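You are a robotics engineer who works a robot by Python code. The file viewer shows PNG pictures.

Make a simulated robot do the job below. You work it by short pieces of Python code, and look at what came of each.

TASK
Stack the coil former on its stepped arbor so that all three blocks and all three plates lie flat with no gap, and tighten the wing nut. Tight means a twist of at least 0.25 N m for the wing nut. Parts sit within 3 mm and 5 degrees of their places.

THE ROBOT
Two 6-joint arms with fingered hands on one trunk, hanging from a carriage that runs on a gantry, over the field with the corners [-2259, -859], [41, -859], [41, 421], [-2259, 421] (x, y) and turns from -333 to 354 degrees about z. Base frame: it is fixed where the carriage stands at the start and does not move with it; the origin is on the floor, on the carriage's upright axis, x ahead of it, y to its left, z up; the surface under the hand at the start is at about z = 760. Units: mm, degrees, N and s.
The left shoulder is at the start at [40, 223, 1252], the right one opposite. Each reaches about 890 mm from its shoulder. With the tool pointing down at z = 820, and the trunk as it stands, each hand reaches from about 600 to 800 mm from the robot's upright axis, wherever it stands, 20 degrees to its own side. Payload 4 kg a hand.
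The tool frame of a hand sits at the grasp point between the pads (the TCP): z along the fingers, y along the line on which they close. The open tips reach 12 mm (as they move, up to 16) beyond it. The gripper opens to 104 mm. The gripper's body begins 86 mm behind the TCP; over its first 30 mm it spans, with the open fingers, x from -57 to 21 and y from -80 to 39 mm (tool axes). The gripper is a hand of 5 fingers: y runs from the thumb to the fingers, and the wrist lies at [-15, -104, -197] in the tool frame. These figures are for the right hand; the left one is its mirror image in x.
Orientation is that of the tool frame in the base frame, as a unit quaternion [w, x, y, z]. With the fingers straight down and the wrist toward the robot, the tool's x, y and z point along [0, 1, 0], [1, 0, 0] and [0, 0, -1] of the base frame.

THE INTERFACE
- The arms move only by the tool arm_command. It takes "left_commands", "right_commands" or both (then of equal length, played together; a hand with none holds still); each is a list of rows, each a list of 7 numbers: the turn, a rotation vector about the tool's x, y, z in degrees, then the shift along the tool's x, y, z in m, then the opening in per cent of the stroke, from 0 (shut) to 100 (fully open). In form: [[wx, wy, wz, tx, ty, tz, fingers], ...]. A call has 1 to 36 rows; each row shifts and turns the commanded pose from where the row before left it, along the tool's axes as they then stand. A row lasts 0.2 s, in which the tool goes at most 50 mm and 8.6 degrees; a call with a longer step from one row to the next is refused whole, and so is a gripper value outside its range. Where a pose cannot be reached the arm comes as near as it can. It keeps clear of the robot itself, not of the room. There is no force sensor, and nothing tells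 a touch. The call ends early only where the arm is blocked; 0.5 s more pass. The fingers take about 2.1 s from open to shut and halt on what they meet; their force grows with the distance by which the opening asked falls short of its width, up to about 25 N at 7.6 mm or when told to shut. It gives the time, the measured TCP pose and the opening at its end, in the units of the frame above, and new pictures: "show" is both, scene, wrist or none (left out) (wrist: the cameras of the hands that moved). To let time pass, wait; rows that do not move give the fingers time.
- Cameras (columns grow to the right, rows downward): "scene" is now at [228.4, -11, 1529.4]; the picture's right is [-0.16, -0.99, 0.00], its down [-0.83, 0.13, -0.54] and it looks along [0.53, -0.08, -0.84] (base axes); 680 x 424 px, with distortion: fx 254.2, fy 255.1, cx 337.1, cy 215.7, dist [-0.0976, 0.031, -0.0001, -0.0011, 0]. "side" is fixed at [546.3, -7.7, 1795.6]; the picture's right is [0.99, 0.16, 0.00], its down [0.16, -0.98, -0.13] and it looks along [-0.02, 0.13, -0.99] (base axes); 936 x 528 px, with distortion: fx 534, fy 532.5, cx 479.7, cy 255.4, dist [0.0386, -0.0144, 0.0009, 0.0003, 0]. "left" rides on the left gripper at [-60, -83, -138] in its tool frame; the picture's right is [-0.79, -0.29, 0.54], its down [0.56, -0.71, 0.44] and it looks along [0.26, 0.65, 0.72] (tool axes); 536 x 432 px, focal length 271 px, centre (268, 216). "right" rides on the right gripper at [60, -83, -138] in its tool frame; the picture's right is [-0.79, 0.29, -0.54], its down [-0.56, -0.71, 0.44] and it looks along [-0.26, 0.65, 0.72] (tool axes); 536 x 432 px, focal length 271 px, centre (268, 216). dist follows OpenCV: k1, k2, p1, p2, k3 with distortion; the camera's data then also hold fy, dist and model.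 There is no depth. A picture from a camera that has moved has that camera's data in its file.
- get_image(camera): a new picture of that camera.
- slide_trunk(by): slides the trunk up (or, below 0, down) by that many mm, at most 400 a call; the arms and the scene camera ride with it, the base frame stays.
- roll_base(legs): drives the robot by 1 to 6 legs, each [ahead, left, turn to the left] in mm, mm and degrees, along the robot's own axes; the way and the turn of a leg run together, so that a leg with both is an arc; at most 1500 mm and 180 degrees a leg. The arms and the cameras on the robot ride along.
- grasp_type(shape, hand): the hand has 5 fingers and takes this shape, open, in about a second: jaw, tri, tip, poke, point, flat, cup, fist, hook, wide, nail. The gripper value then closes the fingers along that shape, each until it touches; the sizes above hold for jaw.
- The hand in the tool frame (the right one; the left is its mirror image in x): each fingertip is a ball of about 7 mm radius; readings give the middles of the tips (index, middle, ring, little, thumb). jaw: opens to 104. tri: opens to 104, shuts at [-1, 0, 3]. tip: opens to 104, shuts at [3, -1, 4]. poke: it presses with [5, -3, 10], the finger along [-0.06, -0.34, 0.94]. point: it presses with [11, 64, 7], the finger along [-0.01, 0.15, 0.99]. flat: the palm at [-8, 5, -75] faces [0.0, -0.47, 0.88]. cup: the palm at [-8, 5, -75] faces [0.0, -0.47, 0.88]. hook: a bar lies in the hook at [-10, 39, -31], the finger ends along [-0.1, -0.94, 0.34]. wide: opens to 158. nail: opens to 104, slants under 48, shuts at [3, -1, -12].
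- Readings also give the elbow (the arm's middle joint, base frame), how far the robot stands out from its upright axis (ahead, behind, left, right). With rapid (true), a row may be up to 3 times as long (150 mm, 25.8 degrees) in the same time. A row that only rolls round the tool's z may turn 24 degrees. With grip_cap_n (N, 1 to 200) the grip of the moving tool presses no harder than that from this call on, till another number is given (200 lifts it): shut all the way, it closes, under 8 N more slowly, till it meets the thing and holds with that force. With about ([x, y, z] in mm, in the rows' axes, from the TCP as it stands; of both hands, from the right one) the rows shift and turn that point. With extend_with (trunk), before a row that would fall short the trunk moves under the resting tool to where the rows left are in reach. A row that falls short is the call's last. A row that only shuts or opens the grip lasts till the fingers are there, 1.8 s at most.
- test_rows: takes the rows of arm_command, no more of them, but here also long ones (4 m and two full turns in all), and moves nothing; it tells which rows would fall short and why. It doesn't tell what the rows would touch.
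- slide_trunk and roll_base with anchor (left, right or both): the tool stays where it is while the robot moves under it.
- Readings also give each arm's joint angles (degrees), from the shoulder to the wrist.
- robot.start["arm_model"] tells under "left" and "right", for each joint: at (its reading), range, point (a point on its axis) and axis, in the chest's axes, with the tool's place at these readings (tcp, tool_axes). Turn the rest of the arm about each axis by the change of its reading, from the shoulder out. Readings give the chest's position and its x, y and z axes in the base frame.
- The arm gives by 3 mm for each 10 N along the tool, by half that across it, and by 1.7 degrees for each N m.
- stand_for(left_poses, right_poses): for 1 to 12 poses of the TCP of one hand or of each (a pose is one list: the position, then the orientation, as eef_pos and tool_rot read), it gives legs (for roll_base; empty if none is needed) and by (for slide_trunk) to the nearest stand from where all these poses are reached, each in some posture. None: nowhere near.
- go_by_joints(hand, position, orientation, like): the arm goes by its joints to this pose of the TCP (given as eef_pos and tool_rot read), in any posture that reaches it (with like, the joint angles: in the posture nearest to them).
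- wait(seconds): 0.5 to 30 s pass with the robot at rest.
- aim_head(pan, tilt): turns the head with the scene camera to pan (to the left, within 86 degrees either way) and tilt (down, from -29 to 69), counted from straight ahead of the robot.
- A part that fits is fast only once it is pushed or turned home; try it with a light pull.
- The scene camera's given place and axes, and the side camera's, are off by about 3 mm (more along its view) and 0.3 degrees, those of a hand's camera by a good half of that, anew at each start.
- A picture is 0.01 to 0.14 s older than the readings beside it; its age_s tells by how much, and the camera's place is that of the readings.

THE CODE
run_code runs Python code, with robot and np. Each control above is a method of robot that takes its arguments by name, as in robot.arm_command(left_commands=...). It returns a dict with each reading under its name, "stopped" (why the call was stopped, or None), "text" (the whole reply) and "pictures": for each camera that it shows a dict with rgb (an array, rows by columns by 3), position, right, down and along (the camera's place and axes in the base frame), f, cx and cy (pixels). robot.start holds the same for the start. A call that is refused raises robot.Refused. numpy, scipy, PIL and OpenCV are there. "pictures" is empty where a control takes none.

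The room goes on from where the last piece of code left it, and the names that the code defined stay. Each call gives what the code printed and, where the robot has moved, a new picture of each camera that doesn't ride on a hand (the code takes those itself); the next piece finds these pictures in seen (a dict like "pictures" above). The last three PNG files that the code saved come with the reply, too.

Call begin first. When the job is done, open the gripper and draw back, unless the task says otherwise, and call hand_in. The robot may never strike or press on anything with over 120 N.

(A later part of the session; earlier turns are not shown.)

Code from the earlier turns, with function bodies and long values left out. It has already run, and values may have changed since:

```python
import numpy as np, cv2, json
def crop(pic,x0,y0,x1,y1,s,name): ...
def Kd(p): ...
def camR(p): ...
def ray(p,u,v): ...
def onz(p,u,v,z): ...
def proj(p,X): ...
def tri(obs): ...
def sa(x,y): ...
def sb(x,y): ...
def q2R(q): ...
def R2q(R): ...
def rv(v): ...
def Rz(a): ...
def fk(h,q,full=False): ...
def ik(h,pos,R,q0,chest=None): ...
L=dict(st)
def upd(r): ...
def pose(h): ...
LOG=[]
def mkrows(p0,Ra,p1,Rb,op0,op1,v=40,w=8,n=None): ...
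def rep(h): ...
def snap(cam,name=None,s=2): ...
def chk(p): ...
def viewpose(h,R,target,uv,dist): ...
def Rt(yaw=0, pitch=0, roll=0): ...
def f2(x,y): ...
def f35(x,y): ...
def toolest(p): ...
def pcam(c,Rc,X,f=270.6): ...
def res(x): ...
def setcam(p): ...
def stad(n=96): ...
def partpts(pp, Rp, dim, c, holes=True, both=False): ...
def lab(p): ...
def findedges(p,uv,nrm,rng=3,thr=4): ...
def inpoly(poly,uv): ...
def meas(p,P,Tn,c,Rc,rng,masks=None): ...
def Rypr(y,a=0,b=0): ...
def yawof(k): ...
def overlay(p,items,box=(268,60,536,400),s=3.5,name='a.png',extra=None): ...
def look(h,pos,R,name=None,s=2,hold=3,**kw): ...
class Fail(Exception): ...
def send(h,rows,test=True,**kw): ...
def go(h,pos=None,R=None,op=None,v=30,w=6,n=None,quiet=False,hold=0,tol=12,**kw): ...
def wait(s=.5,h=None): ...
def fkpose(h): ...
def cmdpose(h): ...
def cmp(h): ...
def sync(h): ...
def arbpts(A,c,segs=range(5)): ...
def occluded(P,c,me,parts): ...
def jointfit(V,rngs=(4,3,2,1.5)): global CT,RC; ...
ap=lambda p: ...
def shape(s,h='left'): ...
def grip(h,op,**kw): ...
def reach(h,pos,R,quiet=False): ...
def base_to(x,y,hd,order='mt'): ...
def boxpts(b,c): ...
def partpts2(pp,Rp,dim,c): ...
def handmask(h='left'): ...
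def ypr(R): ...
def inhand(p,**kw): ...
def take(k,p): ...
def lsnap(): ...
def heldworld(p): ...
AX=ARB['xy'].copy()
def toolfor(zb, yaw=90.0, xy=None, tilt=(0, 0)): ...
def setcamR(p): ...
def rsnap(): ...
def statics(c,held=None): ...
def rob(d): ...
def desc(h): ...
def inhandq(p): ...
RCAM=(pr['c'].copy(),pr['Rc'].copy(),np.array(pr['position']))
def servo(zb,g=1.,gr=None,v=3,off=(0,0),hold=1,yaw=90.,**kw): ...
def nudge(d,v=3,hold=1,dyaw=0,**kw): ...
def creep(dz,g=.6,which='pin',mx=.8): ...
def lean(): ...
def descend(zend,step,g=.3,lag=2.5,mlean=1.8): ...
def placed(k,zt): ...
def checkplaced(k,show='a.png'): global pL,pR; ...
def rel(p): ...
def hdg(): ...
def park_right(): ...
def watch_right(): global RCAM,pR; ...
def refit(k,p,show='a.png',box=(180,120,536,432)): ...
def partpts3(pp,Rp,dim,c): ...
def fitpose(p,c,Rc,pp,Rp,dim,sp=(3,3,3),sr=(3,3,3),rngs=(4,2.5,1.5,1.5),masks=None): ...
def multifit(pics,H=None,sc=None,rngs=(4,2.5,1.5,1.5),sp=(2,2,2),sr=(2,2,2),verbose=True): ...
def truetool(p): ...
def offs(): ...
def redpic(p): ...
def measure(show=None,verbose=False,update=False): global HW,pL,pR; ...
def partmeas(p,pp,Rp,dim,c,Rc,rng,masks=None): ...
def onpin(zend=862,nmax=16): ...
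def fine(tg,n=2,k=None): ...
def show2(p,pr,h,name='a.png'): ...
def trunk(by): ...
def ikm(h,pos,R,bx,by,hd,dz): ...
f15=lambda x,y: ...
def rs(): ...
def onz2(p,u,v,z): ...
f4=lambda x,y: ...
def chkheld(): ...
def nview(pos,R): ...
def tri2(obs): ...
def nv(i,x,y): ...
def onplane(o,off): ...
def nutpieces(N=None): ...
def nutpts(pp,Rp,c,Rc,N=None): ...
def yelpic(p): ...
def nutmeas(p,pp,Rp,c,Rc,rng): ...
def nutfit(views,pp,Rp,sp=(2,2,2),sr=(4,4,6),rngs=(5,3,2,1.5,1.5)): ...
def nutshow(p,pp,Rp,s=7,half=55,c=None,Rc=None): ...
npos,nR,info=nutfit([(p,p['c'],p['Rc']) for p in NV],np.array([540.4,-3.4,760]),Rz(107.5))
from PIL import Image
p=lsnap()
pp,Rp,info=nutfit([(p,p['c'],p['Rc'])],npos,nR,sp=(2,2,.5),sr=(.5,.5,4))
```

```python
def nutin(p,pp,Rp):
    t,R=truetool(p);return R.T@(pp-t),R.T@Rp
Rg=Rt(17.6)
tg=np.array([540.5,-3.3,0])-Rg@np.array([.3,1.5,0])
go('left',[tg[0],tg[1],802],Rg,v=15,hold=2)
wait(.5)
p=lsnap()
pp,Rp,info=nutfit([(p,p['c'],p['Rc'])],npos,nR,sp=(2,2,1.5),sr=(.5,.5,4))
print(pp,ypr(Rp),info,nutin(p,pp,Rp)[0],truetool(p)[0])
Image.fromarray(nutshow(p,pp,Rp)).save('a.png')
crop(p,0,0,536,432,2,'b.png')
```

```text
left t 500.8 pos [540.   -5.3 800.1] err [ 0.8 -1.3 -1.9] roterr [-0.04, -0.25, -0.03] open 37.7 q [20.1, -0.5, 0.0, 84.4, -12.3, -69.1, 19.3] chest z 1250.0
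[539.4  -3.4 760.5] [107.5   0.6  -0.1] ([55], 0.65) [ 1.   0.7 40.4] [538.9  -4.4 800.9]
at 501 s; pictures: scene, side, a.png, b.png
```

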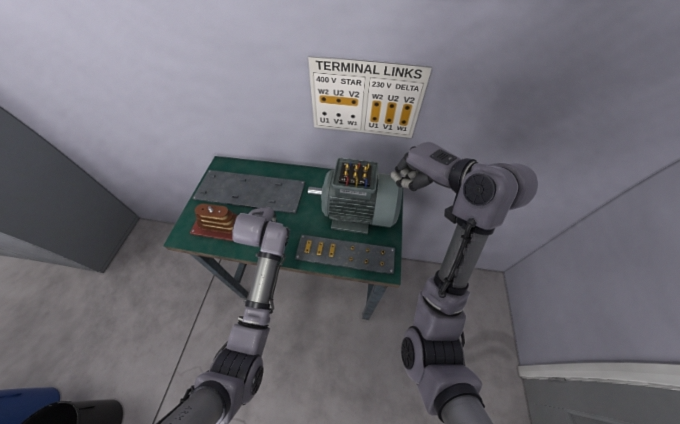

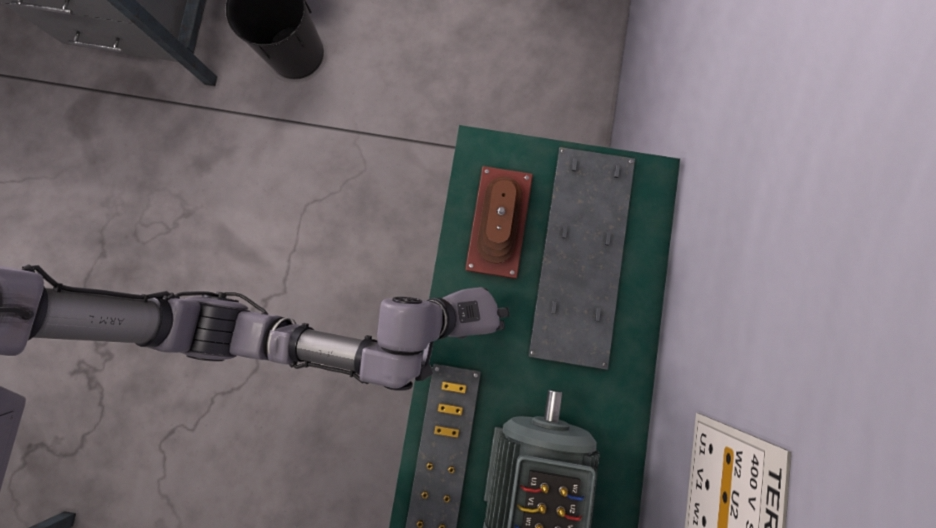

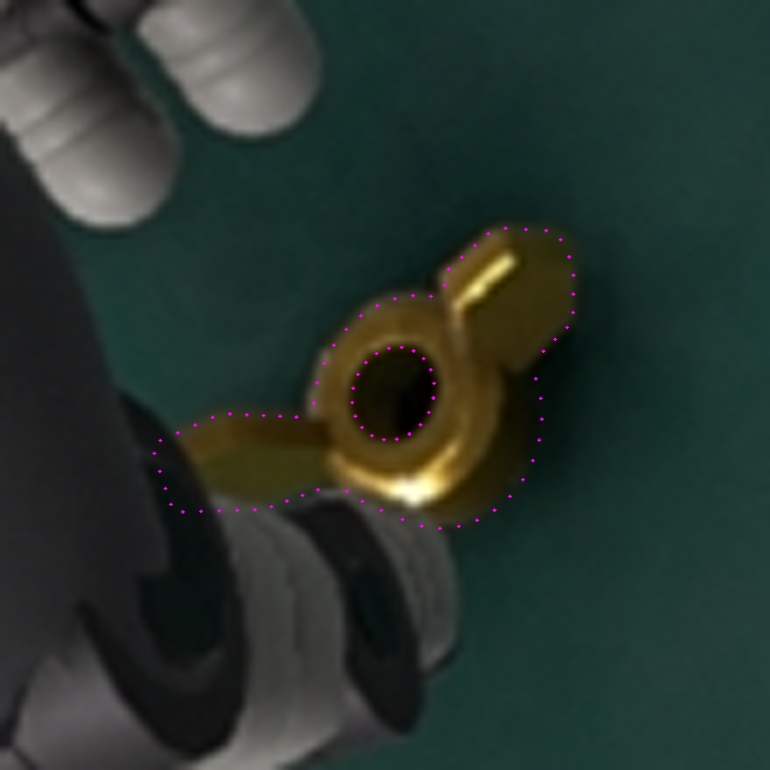

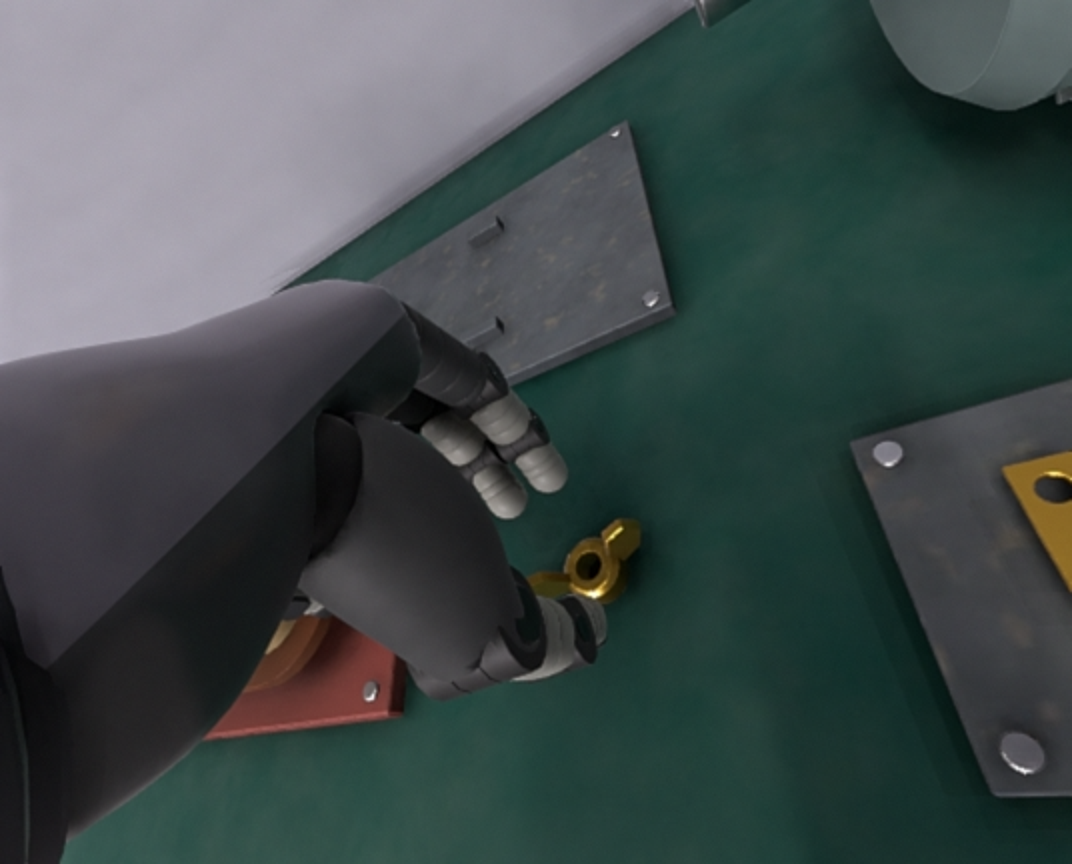

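```python
q=nutin(p,pp,Rp)[0]
d=Rg@(q-np.array([.3,1.5,0]));d[2]=-26
nudge(d,v=7,hold=2)
wait(.5,'left')
p=lsnap()
pp,Rp,info=nutfit([(p,p['c'],p['Rc'])],pp,nR,sp=(2,2,1.5),sr=(.5,.5,4))
print(pp,ypr(Rp),info,nutin(p,pp,Rp)[0],truetool(p)[0])
Image.fromarray(nutshow(p,pp,Rp)).save('a.png')
crop(p,0,0,536,432,2,'b.png')
```

```text
left t 503.1 pos [539.7  -3.3 776.6] err [1.5 0.4 0.6] roterr [-0.2, -0.28, 0.06] open 37.7 q [19.3, -0.3, 0.0, 80.7, -12.5, -64.7, 20.3] chest z 1250.0
[539.6  -3.8 761.8] [107.2   0.5  -0.1] ([54], 0.71) [-0.9  0.2 13.7] [539.1  -2.9 775.5]
at 503 s; pictures: scene, side, a.png, b.png
```

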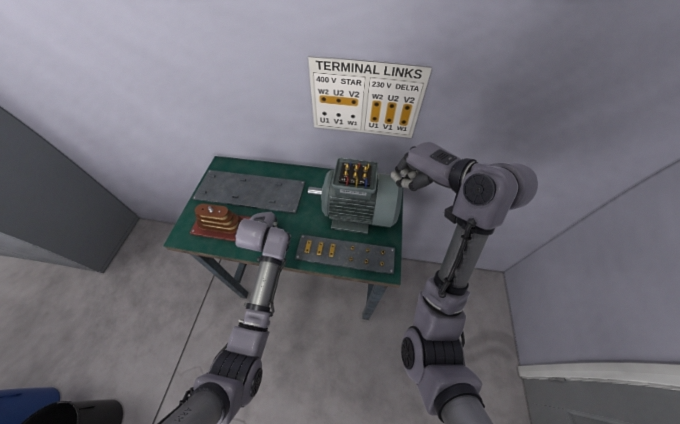

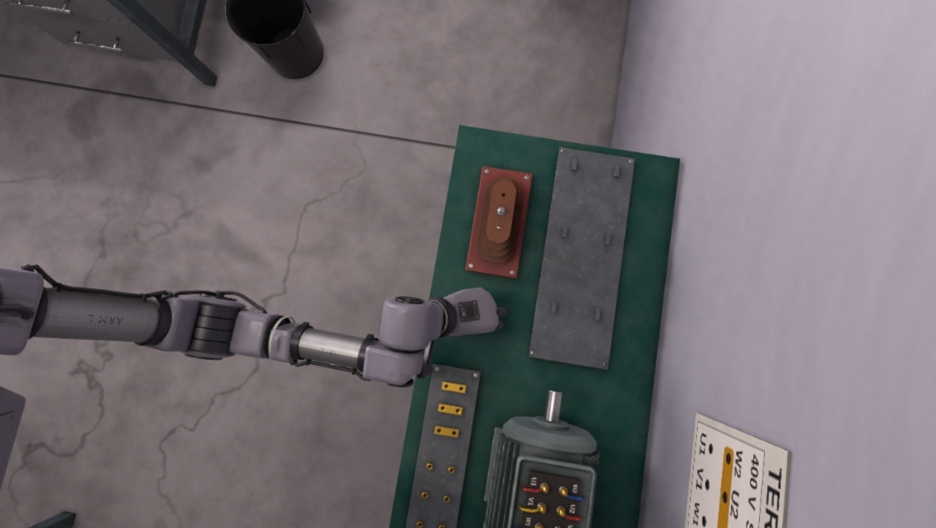

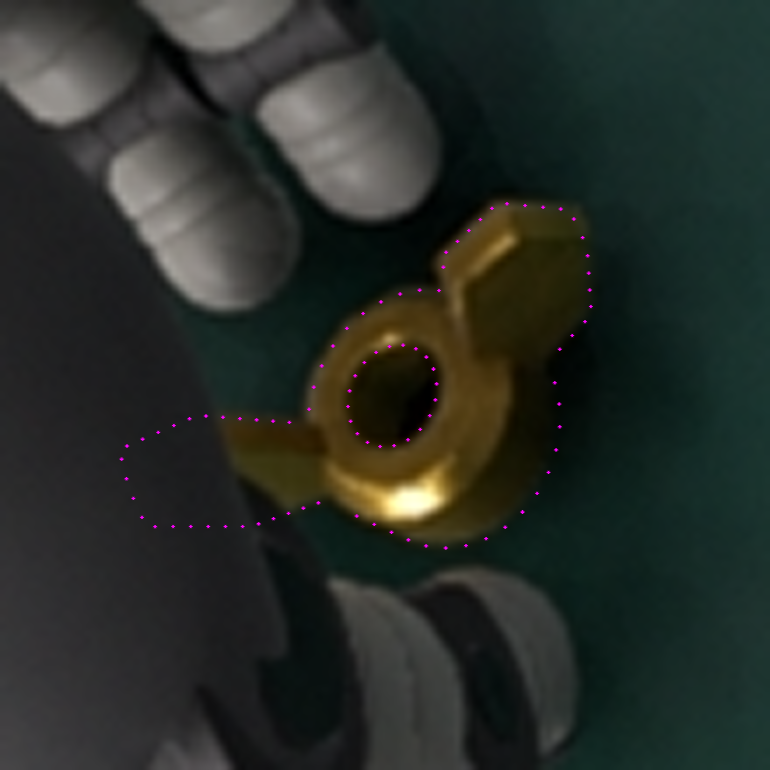

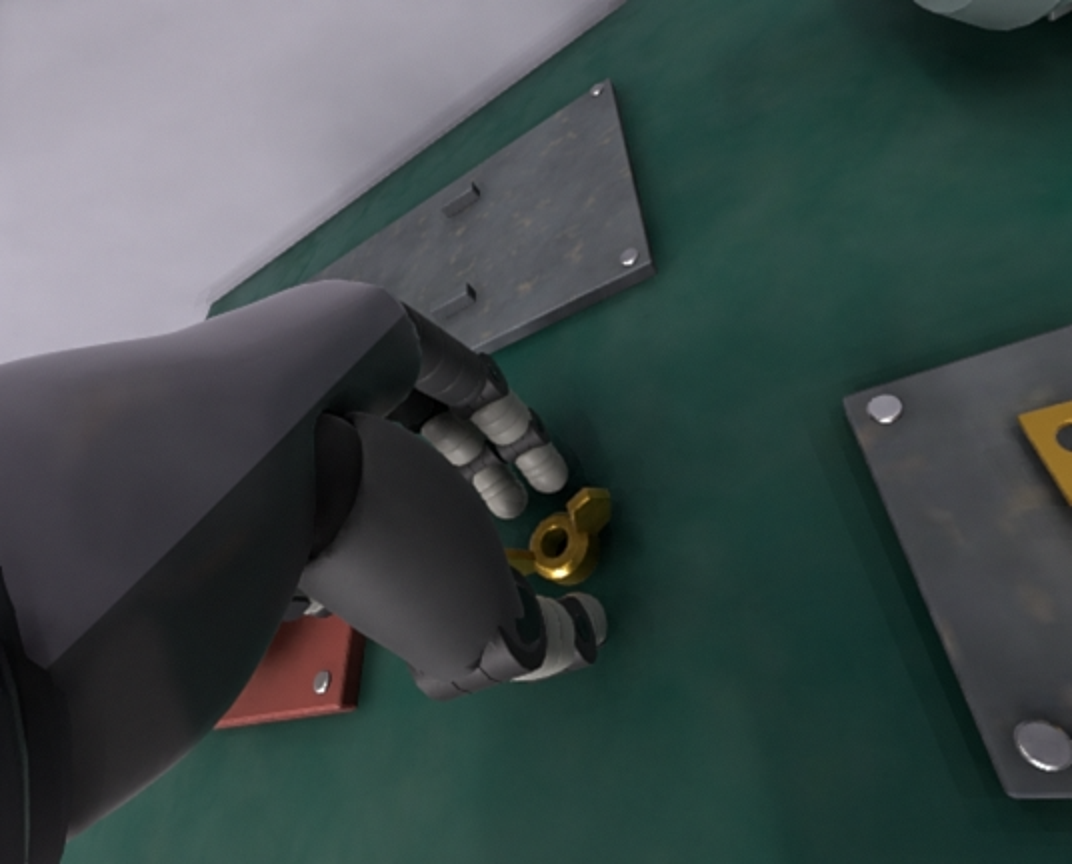

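```python
pp,Rp,info=nutfit([(p,p['c'],p['Rc'])],np.array([540.2,-3.3,760.]),nR,sp=(2,2,.1),sr=(.5,.5,4))
q=nutin(p,pp,Rp)[0];print(pp,info,q)
d=Rg@(q-np.array([.3,1.3,0]));d[2]=-(q[2]-11.3);print(d)
nudge(d,v=1.5,hold=2)
wait(.5,'left')
p=lsnap()
pp,Rp,info=nutfit([(p,p['c'],p['Rc'])],np.array([540.2,-3.3,760.]),nR,sp=(2,2,.1),sr=(.5,.5,4))
print(pp,ypr(Rp),info,nutin(p,pp,Rp)[0],truetool(p)[0],L['left_fingertips'])
Image.fromarray(nutshow(p,pp,Rp)).save('a.png')
```

```text
[540.6  -2.7 760. ] ([58], 0.78) [-0.2  1.4 15.5]
[ 0.2 -0.4 -4.2]
left t 504.7 pos [539.9  -3.9 772.8] err [1.5 0.2 1. ] roterr [-0.23, -0.12, -0.03] open 35.5 q [19.4, -0.4, 0.0, 80.0, -12.5, -64.1, 20.4] chest z 1250.0
[540.3  -3.2 760. ] [107.7   0.1  -0.4] ([51], 0.77) [ 0.2  0.6 11.9] [539.8  -3.5 771.9] [[-8.7, 25.9, 3.9], [9.6, 25.7, 4.0], [26.0, -7.1, -54.5], [42.1, -9.4, -61.4], [0.9, -27.0, 2.5]]
at 505 s; pictures: scene, side, a.png
```

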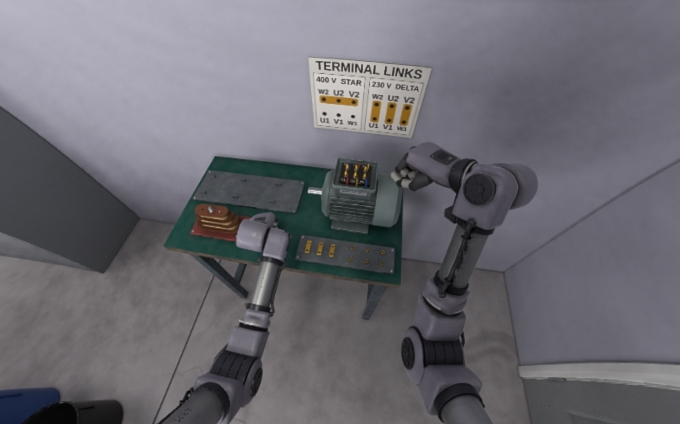

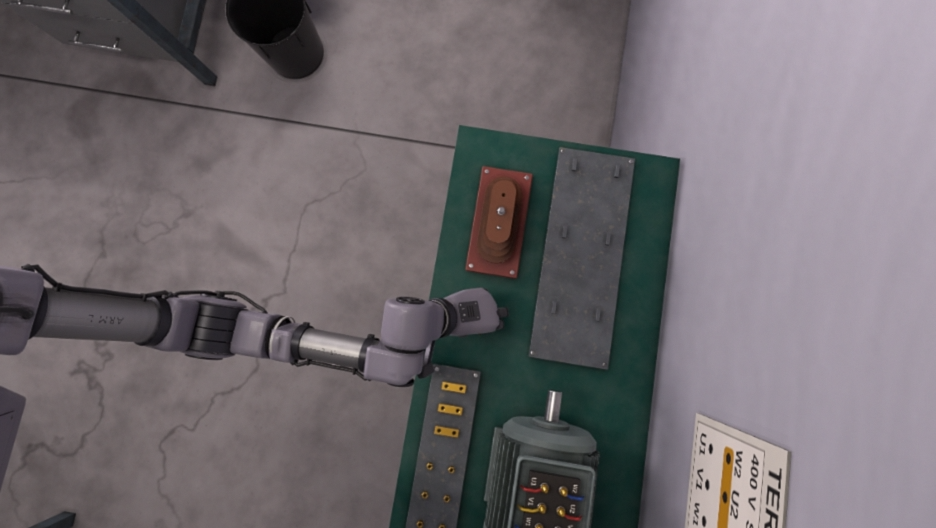

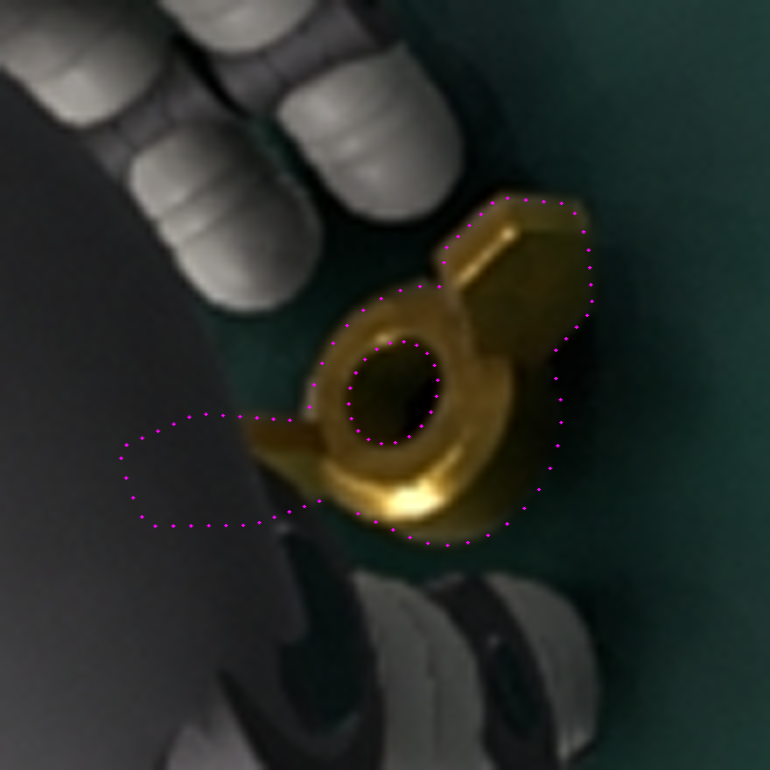

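```python
nudge([0,0,-.8],v=1.5,hold=2)
grip('left',0,grip_cap_n=12)
wait(1.,'left')
p=lsnap()
pp,Rp,info=nutfit([(p,p['c'],p['Rc'])],np.array([540.2,-3.3,760.]),nR,sp=(2,2,.5),sr=(3,3,6))
print(pp,ypr(Rp),info,nutin(p,pp,Rp)[0],truetool(p)[0],L['left_fingertips'])
Image.fromarray(nutshow(p,pp,Rp)).save('a.png')
```

```text
left 0 opening 25.0 [[-7.2, 18.3, 5.1], [9.6, 17.7, 4.6], [26.0, -7.1, -54.5], [42.1, -9.4, -61.4], [-0.2, -23.7, 3.4]] t 506.2
left t 507.5 pos [538.5  -4.3 771.7] err [ 0.1 -0.2  0.7] roterr [-0.23, -0.12, 0.06] open 9.6 q [19.3, -0.4, 0.0, 80.2, -12.4, -64.4, 20.4] chest z 1250.0
[539.5  -4.7 759.9] [112.8   1.4  -0.7] ([16], 0.87) [-0.8  0.1 11.7] [539.1  -3.9 771.6] [[-6.3, 8.6, 4.7], [10.4, 8.9, 2.8], [25.5, -7.7, -59.6], [41.9, -8.6, -66.0], [0.0, -19.4, 4.3]]
at 507 s; pictures: scene, side, a.png
```

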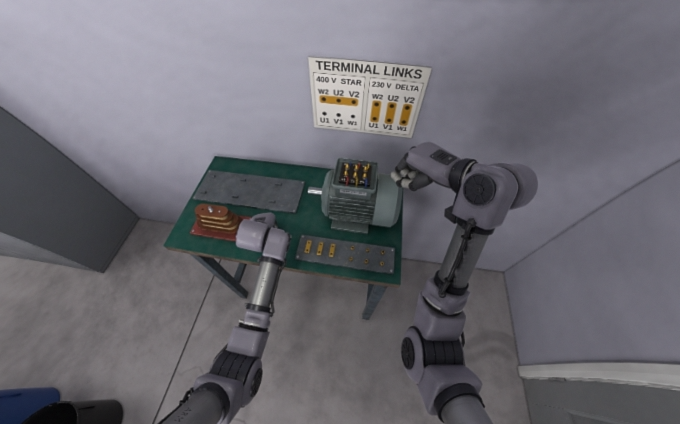

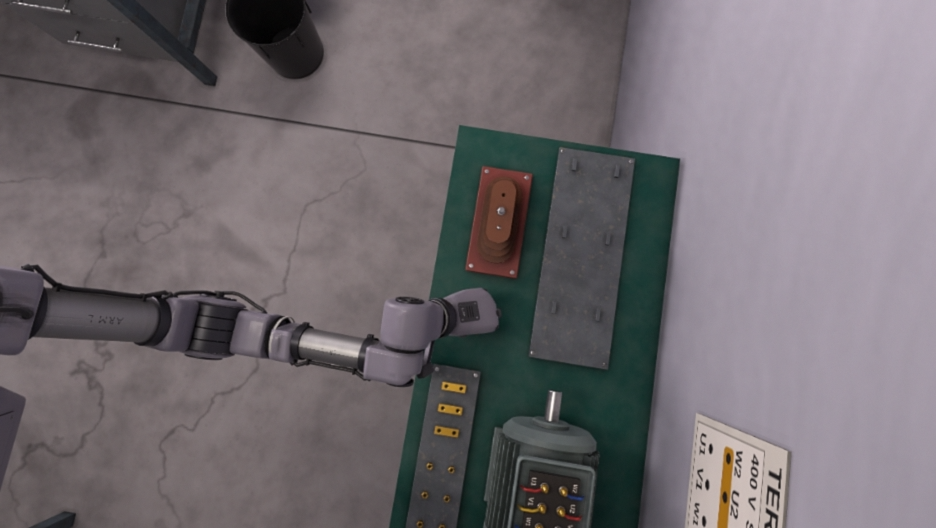

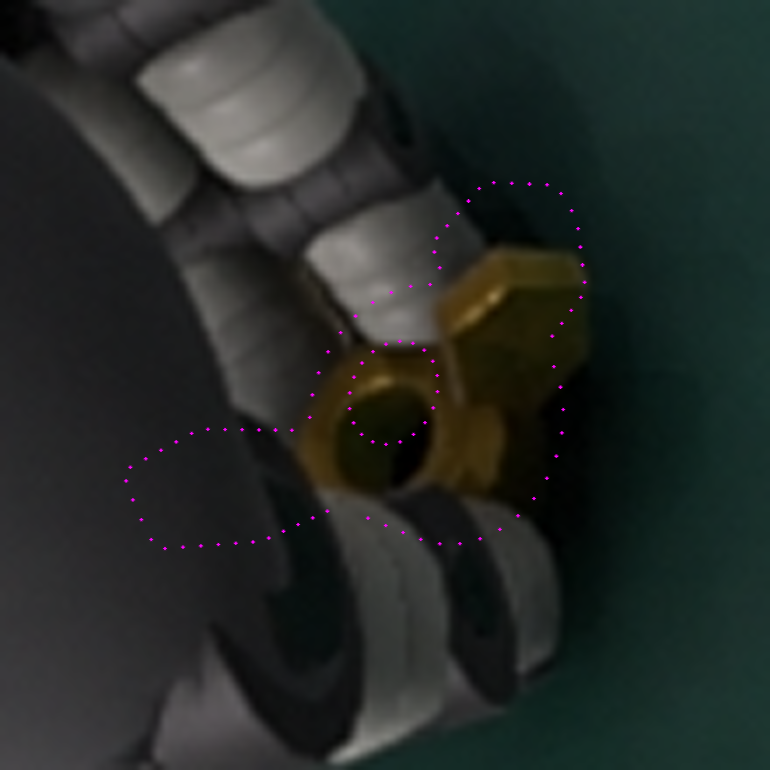

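```python
def fithand(p,q0,Rq0,sp=(2,2,1),sr=(4,4,6),rngs=(5,3,2,1.5,1.5)):
    t,R=truetool(p)
    pq=dict(p);pq['masks']=[]
    pp,Rp,info=nutfit([(pq,p['c'],p['Rc'])],t+R@q0,R@Rq0,sp=sp,sr=sr,rngs=rngs)
    q,Rq=nutin(p,pp,Rp)
    print('  in tool',q,'axis',Rq[:,2].round(3),'wing',Rq[:,0].round(3),info,'world',pp,ypr(Rp))
    return q,Rq,pp,Rp
Rq0=Rg.T@nR
q,Rq,pp,Rp=fithand(p,np.array([.5,-4.,11.5]),Rq0)
im1=nutshow(p,pp,Rp)
nudge([0,0,10],v=3,hold=2)
wait(.7,'left');print(L['left_fingertips'])
p=lsnap()
q,Rq,pp,Rp=fithand(p,q,Rq)
Image.fromarray(np.hstack([im1,nutshow(p,pp,Rp)])).save('a.png')
```

```text
in tool [ 1.6 -4.2 10.8] axis [-0.  0. -1.] wing [ 1.  0. -0.] ([39], 0.71) world [534.7  -3.7 760.8] [106.5  -1.2   0.1]
left t 509.5 pos [536.4  -3.9 780.1] err [-2.   0.2 -0.9] roterr [-0.2, -0.28, 0.06] open 9.1 q [19.0, -0.4, 0.0, 81.9, -12.4, -65.6, 20.1] chest z 1250.0
[[-5.5, 9.3, 5.0], [10.0, 10.2, 3.5], [27.0, -5.0, -65.2], [42.7, -9.2, -71.2], [0.0, -19.4, 4.3]]
  in tool [ 1.1 -4.2 10.2] axis [-0.  0. -1.] wing [ 1.  0. -0.] ([39], 0.69) world [532.3  -4.1 769.7] [106.1  -0.9   0.2]
at 510 s; pictures: scene, side, a.png
```

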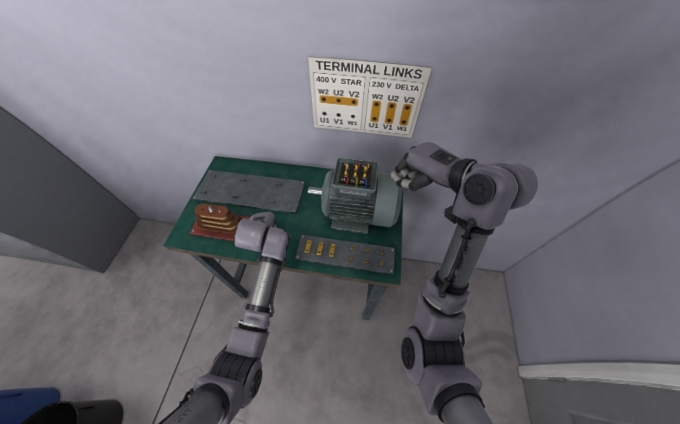

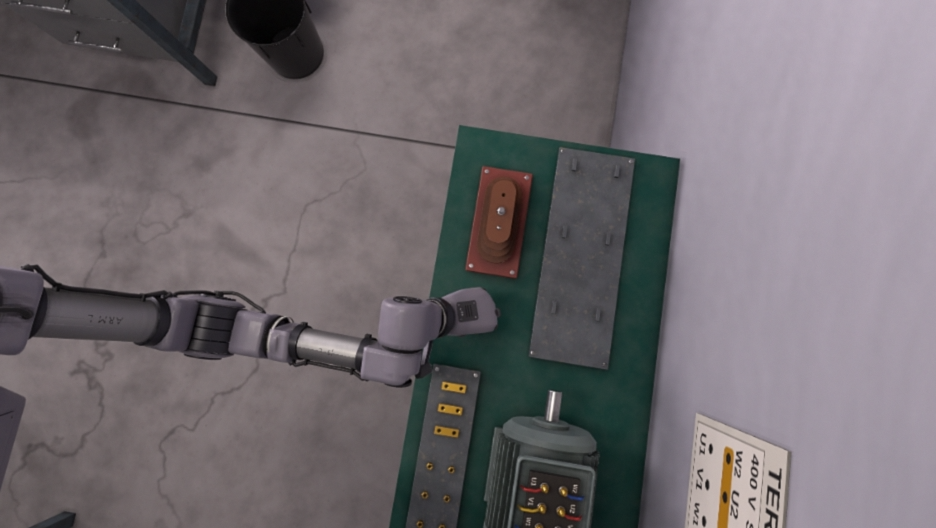

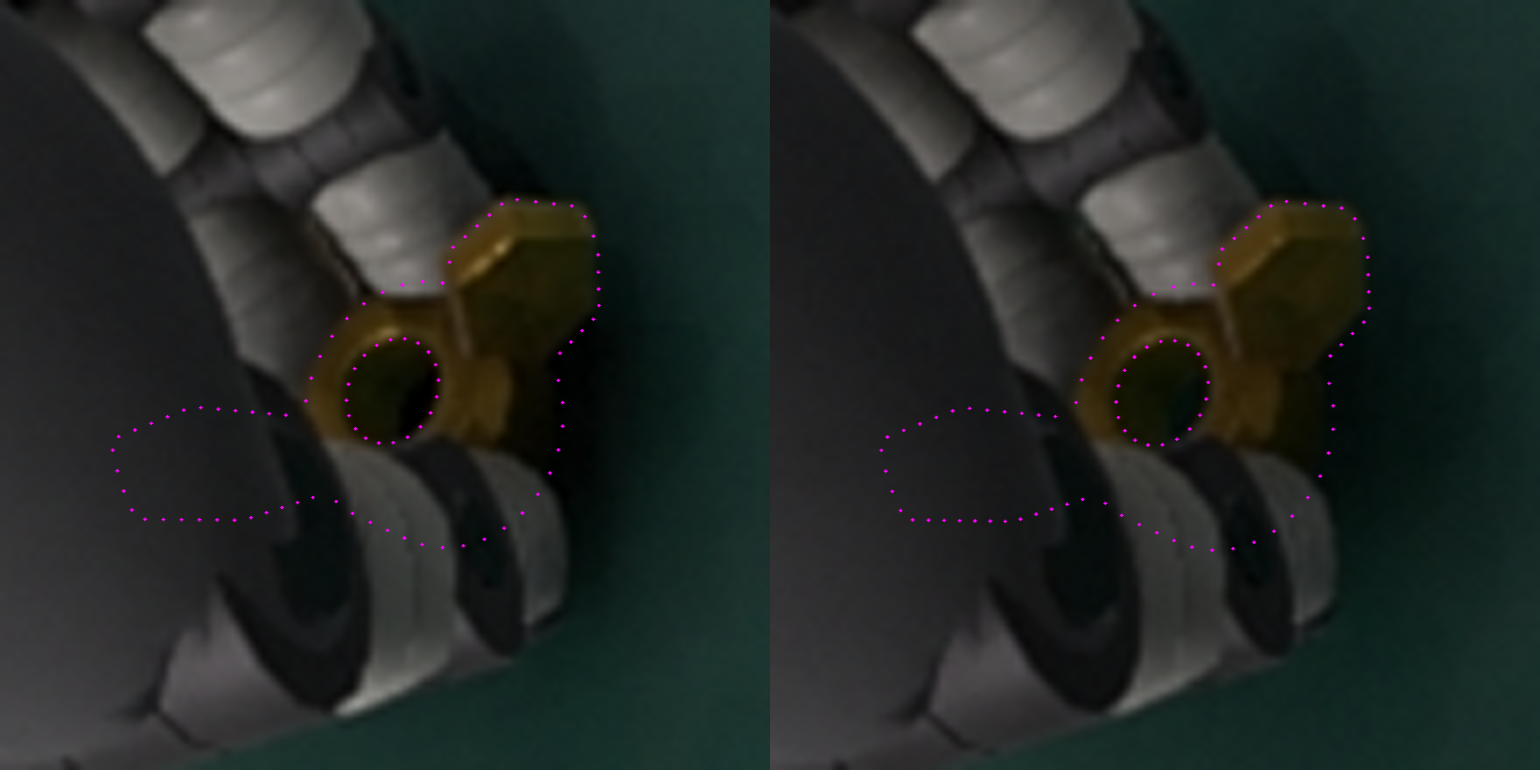

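```python
wait(5,'left');print(L['left_fingertips'])
p=lsnap()
q,Rq,pp,Rp=fithand(p,q,Rq)
im1=nutshow(p,pp,Rp)
nudge([0,0,15],v=6,hold=2)
wait(2,'left');print(L['left_fingertips'])
p=lsnap()
q,Rq,pp,Rp=fithand(p,q,Rq)
Image.fromarray(np.hstack([im1,nutshow(p,pp,Rp)])).save('a.png')
```

```text
left t 514.5 pos [536.4  -3.9 780.1] err [-2.   0.2 -0.9] roterr [-0.2, -0.28, 0.06] open 9.1 q [19.0, -0.4, 0.0, 81.9, -12.4, -65.6, 20.1] chest z 1250.0
[[-5.5, 9.3, 5.0], [10.0, 10.2, 3.5], [27.0, -5.0, -65.2], [42.7, -9.2, -71.2], [0.0, -19.4, 4.3]]
  in tool [ 0.9 -4.4  9.7] axis [-0.  0. -1.] wing [ 1.  0. -0.] ([37], 0.63) world [532.2  -4.4 770.2] [105.9  -0.6   0.1]
left t 517.6 pos [538.6  -3.8 795.3] err [ 0.2  0.3 -0.7] roterr [-0.2, -0.28, -0.03] open 9.1 q [19.7, -0.5, 0.0, 83.8, -12.3, -68.2, 19.5] chest z 1250.0
[[-5.5, 9.3, 5.0], [10.0, 10.2, 3.5], [27.0, -5.0, -65.2], [42.7, -9.2, -71.2], [0.0, -19.4, 4.3]]
  in tool [ 0.8 -4.2  9.6] axis [ 0. -0. -1.] wing [ 1. -0.  0.] ([44], 0.79) world [534.7  -4.8 784.9] [107.7   0.3  -2.4]
at 518 s; pictures: scene, side, a.png
```

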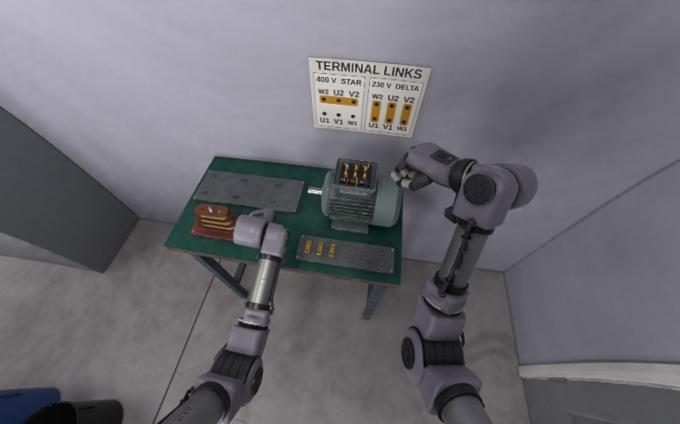

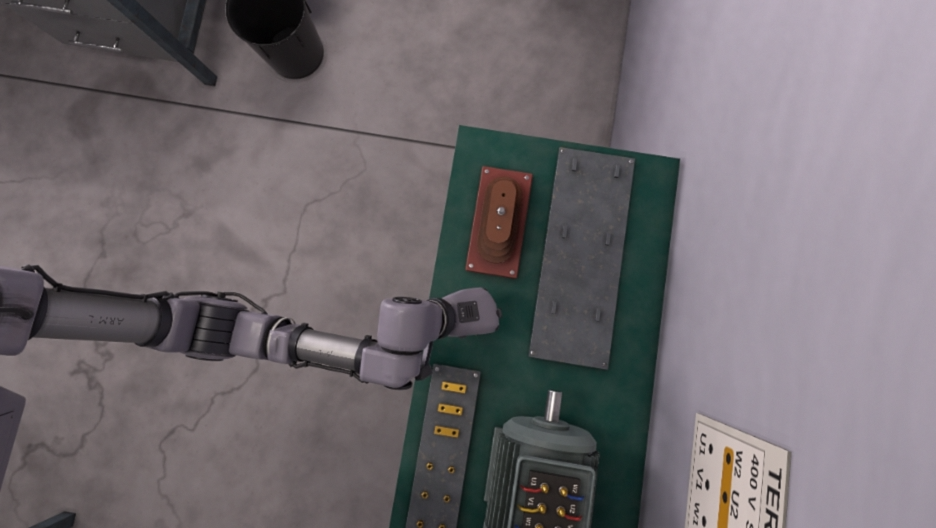

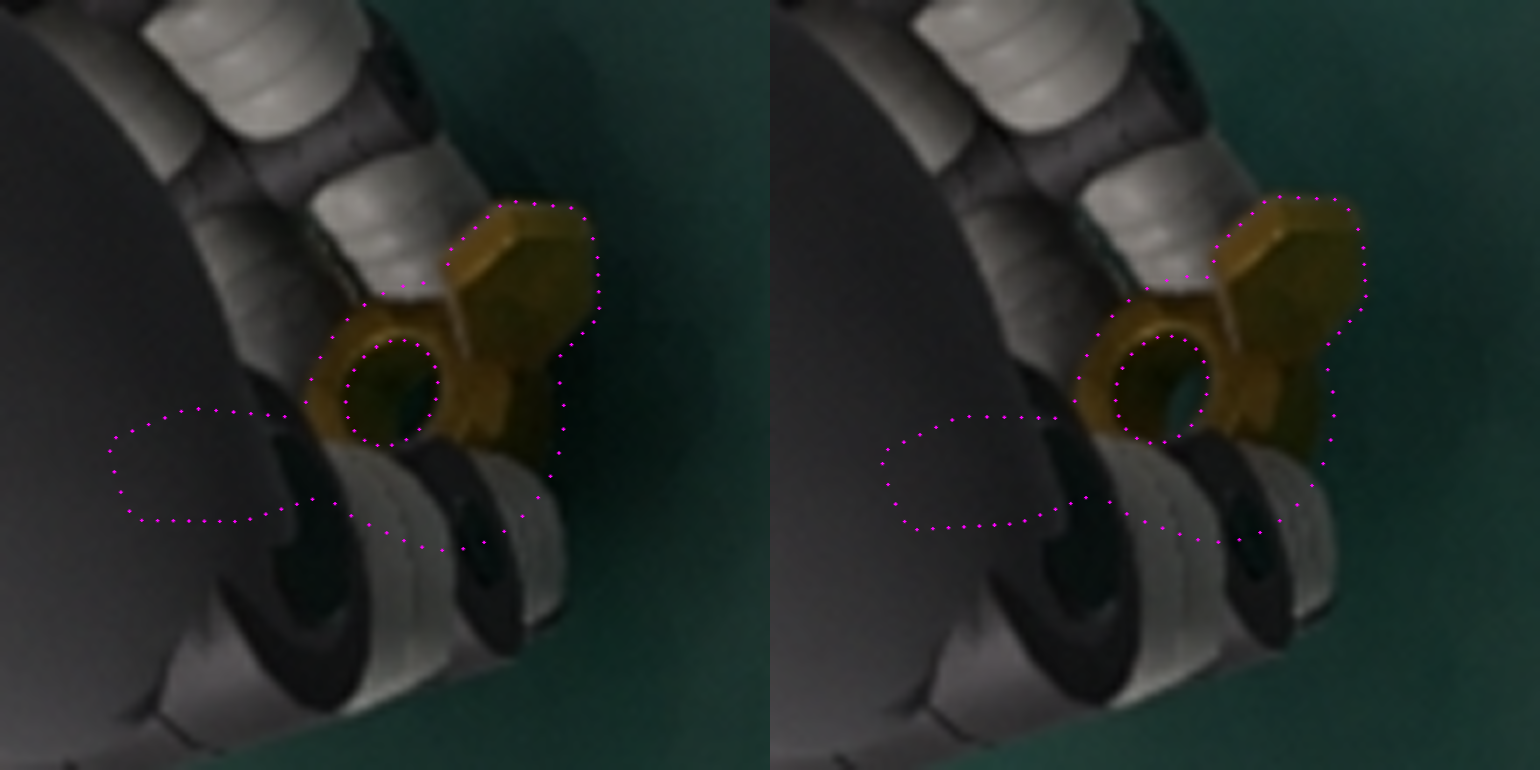

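```python
for bx,by,hd,dz in [(-60,-30,0,0),(-60,-60,0,0),(-60,-100,0,0),(-80,-60,0,0),(-100,-30,0,0),(-100,-60,0,0),(-100,-60,0,-50),(-100,-30,0,-50),(-80,-60,0,-50),(-120,-30,0,-80),(-60,-60,0,50)]:
    print((bx,by,hd,dz),[round(ikm('left',[551,196,885],Rt(y),bx,by,hd,dz)[1]) for y in (90,75,60,45,30,15,0,-30,-60,-75,-90,-105)],'R',round(ikm('right',[585,45,895],Rt(76,42),bx,by,hd,dz)[1]),round(ikm('right',[585,0,1060],Rt(70,35),bx,by,hd,dz)[1]))
print(RCAM)
```

```text
(-60, -30, 0, 0) [7, 5, 2, 0, 1, 5, 10, 24, 19, 13, 8, 4] R 12 10
(-60, -60, 0, 0) [10, 10, 7, 6, 7, 11, 17, 28, 19, 13, 8, 4] R 9 6
(-60, -100, 0, 0) [14, 14, 14, 14, 16, 21, 27, 29, 19, 13, 8, 6] R 6 1
(-80, -60, 0, 0) [11, 10, 11, 10, 11, 15, 20, 28, 21, 16, 11, -3] R 9 8
(-100, -30, 0, 0) [9, 8, 8, 9, 9, 12, 17, 24, 23, 19, 9, -12] R -6 12
(-100, -60, 0, 0) [11, 11, 12, 13, 14, 17, 21, 28, 23, 19, 0, -15] R -9 9
(-100, -60, 0, -50) [11, 11, 11, 12, 14, 17, 21, 25, 17, 13, 10, -8] R 10 8
(-100, -30, 0, -50) [8, 8, 8, 9, 10, 13, 17, 24, 17, 13, 10, -5] R 13 12
(-80, -60, 0, -50) [10, 10, 10, 11, 13, 17, 21, 23, 15, 10, 5, 3] R 9 7
(-120, -30, 0, -80) [9, 8, 8, 9, 11, 14, 17, 24, 17, 13, 4, -15] R 4 13
(-60, -60, 0, 50) [11, 9, 6, 5, 6, 10, 15, 29, 25, 19, 14, -4] R -1 7
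(array([491. , -88.6, 940.9]), array([[ 0.7,  0.5,  0.5],
       [-0.3, -0.4,  0.9],
       [ 0.6, -0.8, -0.1]]), array([491.7, -88.3, 940.4]))
at 518 s; pictures: none, as the robot has not moved
```

```python
go('left',[538,-4,880],Rg,v=15,quiet=True)
go('left',[555,-30,940],Rt(17),v=15)
base_to(-70,-60,0)
print(L['left_fingertips'])
watch_right()
p=lsnap()
q,Rq,pp,Rp=fithand(p,q,Rq)
crop(p,0,0,536,432,2,'b.png');crop(pR,0,0,536,432,2,'c.png')
```

```text
left t 520.6 pos [552.3 -31.  939.4] err [-2.7 -1.  -0.6] roterr [-0.02, 0.16, 0.25] open 9.1 q [31.1, -4.7, 0.0, 94.5, -15.3, -90.0, 14.2] chest z 1250.0
base [-72.5, -62.7, -0.0] [-71.4, -62.0, 1250.2] L [537.9 206.8 938.5] [538.2 207.  938.1] R [ 549.3 -126.4 1101.5]
[[-5.5, 9.3, 5.0], [10.0, 10.2, 3.5], [26.9, -3.0, -66.3], [42.4, -7.2, -70.2], [-0.1, -18.6, 3.7]]
  cams [[-0.36, -0.39, 0.24, 0.02, -0.12, 0.05]] n [(437, 0)] rms 0.79
  in tool [ 0.5 -3.5  9.8] axis [ 0.  -0.1 -1. ] wing [ 1. -0.  0.] ([47], 0.73) world [534.2 206.8 928.1] [110.4   0.6  -4.3]
at 527 s; pictures: scene, side, b.png, c.png
```

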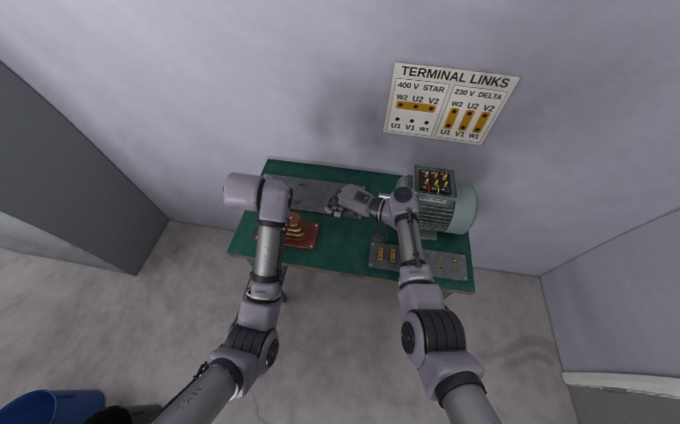

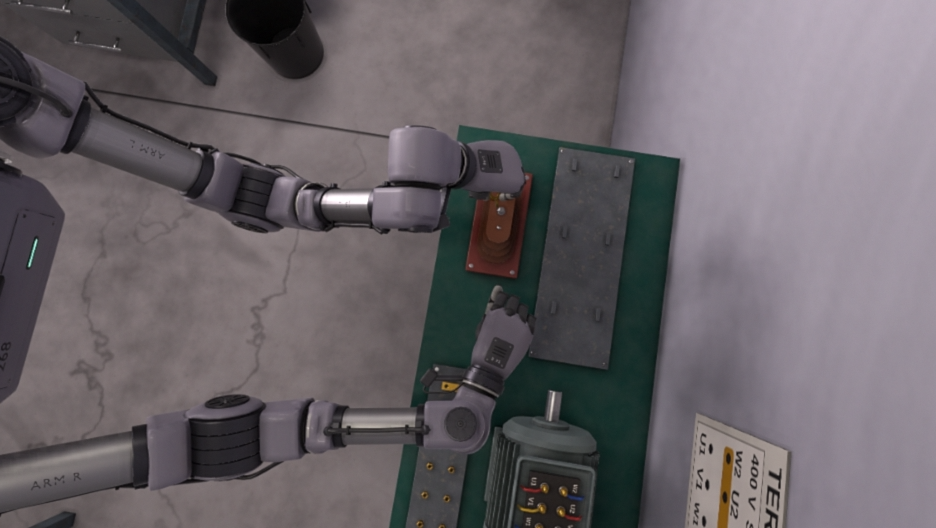

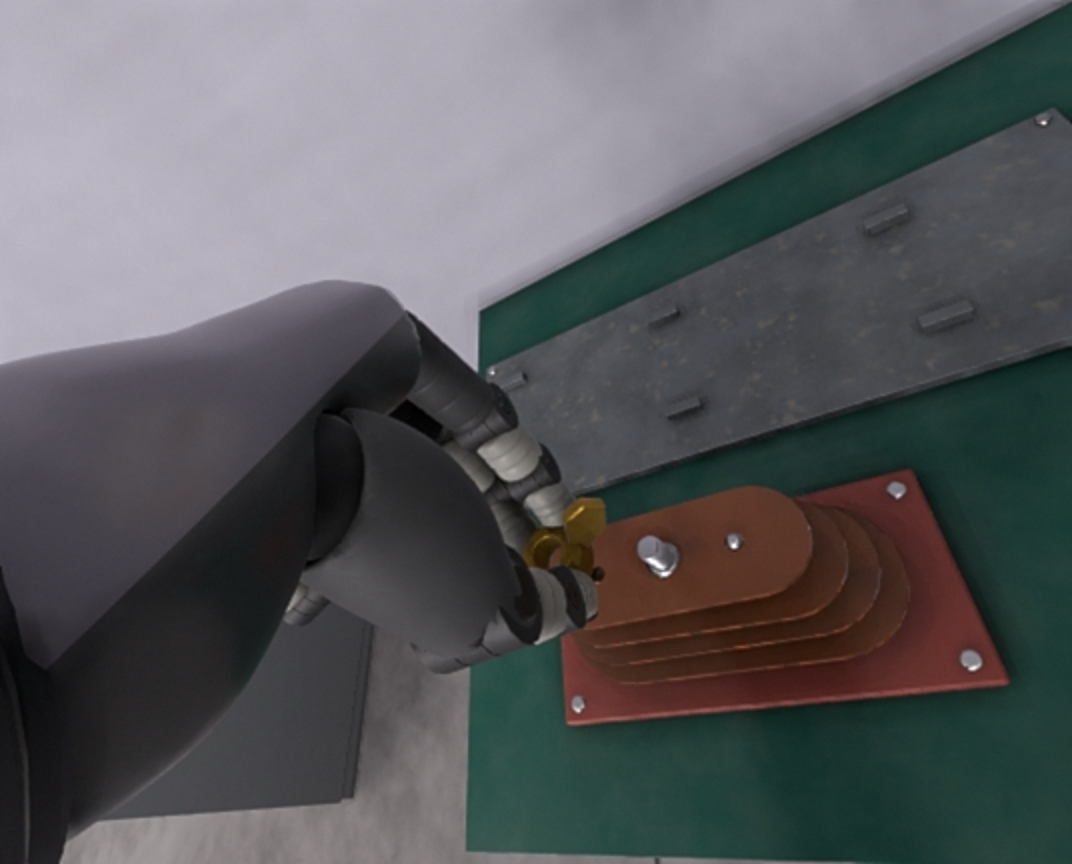

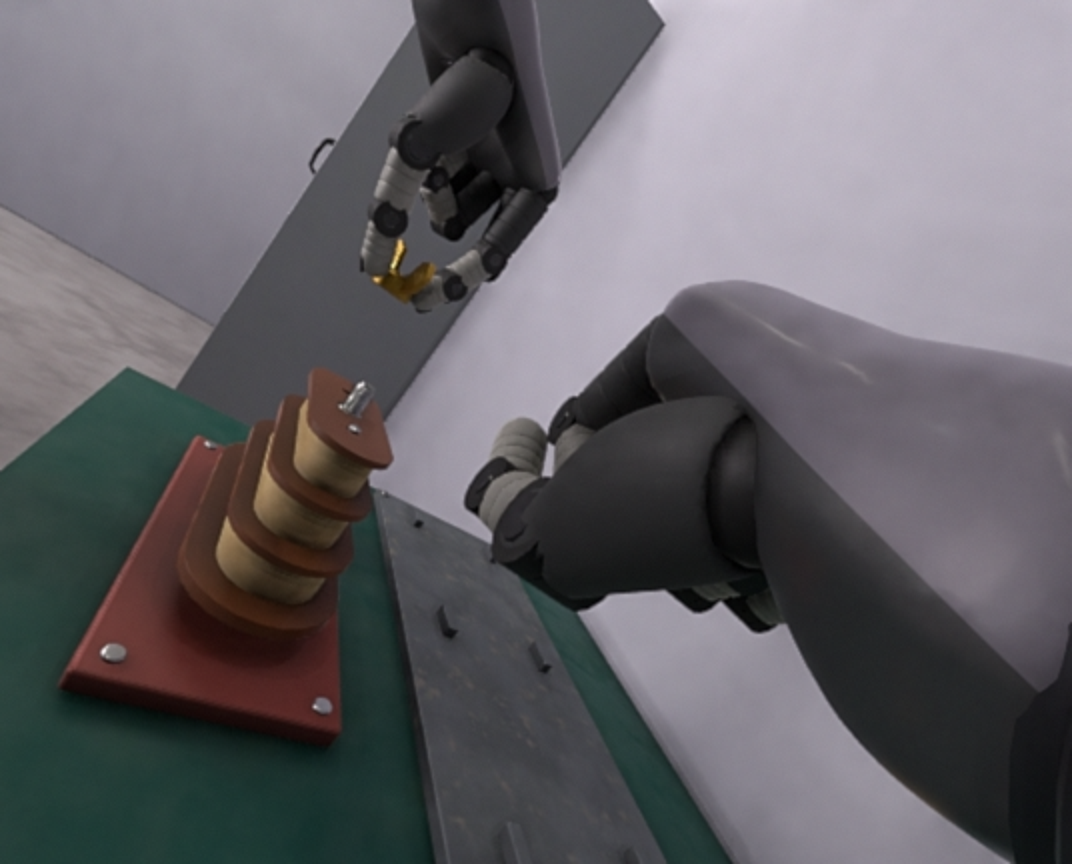

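```python
def both():
    pl=lsnap();multifit([pl],None,verbose=False)
    pr=rsnap();pr['c'],pr['Rc']=RCAM[0].copy(),RCAM[1].copy()
    if np.linalg.norm(np.array(pr['position'])-RCAM[2])>2.5: print('right cam reading moved',np.array(pr['position'])-RCAM[2])
    return pl,pr
def intool(p,t,R):
    q=dict(p);q['masks']=[];q['c']=R.T@(p['c']-t);q['Rc']=R.T@p['Rc'];return (q,q['c'],q['Rc'])
HV=[]
for yaw in (17,55,-30,-70):
    R=Rt(yaw);go('left',np.array([*AX[:2],905])-R@q,R,v=10,w=5,hold=3,quiet=True);wait(.5)
    pl,pr=both();t,R=truetool(pl);HV.append((pl,pr,t,R));print(yaw,t,ypr(R),L['left_fingertips'][0],L['left_fingertips'][4])
views=[intool(HV[0][0],*HV[0][2:]),intool(HV[-1][0],*HV[-1][2:])]+[intool(pr,t,R) for pl,pr,t,R in HV]
q2,Rq2,info=nutfit(views,q,Rq,sp=(2,2,2),sr=(6,6,6))
np.set_printoptions(precision=3);print(q2,Rq2,info);np.set_printoptions(precision=1)
ims=[nutshow(v[0],q2,Rq2,s=(6 if i<2 else 12),half=(50 if i<2 else 25)) for i,v in enumerate(views)]
Image.fromarray(np.vstack([np.hstack(ims[:3]),np.hstack(ims[3:])])).save('a.png')
```

```text
17 [555.5 196.5 915. ] [ 107.2   -0.  -179.7] [-5.5, 9.3, 5.0] [-0.1, -18.6, 3.7]
55 [554.4 199.5 913.8] [144.9  -0.2 180. ] [-5.5, 9.3, 5.0] [0.7, -19.0, 3.6]
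-30 [553.3 194.2 914.5] [  59.9   -0.1 -180. ] [-5.5, 9.3, 5.0] [0.4, -18.5, 2.7]
-70 [550.6 193.6 914.1] [  20.1    0.2 -179.8] [-5.5, 9.3, 5.0] [-0.2, -18.1, 3.7]
[ 2.124 -3.096 11.397] [[ 0.998 -0.057 -0.039]
 [-0.058 -0.998 -0.034]
 [-0.037  0.036 -0.999]] ([46, 49, 31, 22, 18, 22], 0.97)
at 540 s; pictures: scene, side, a.png
```

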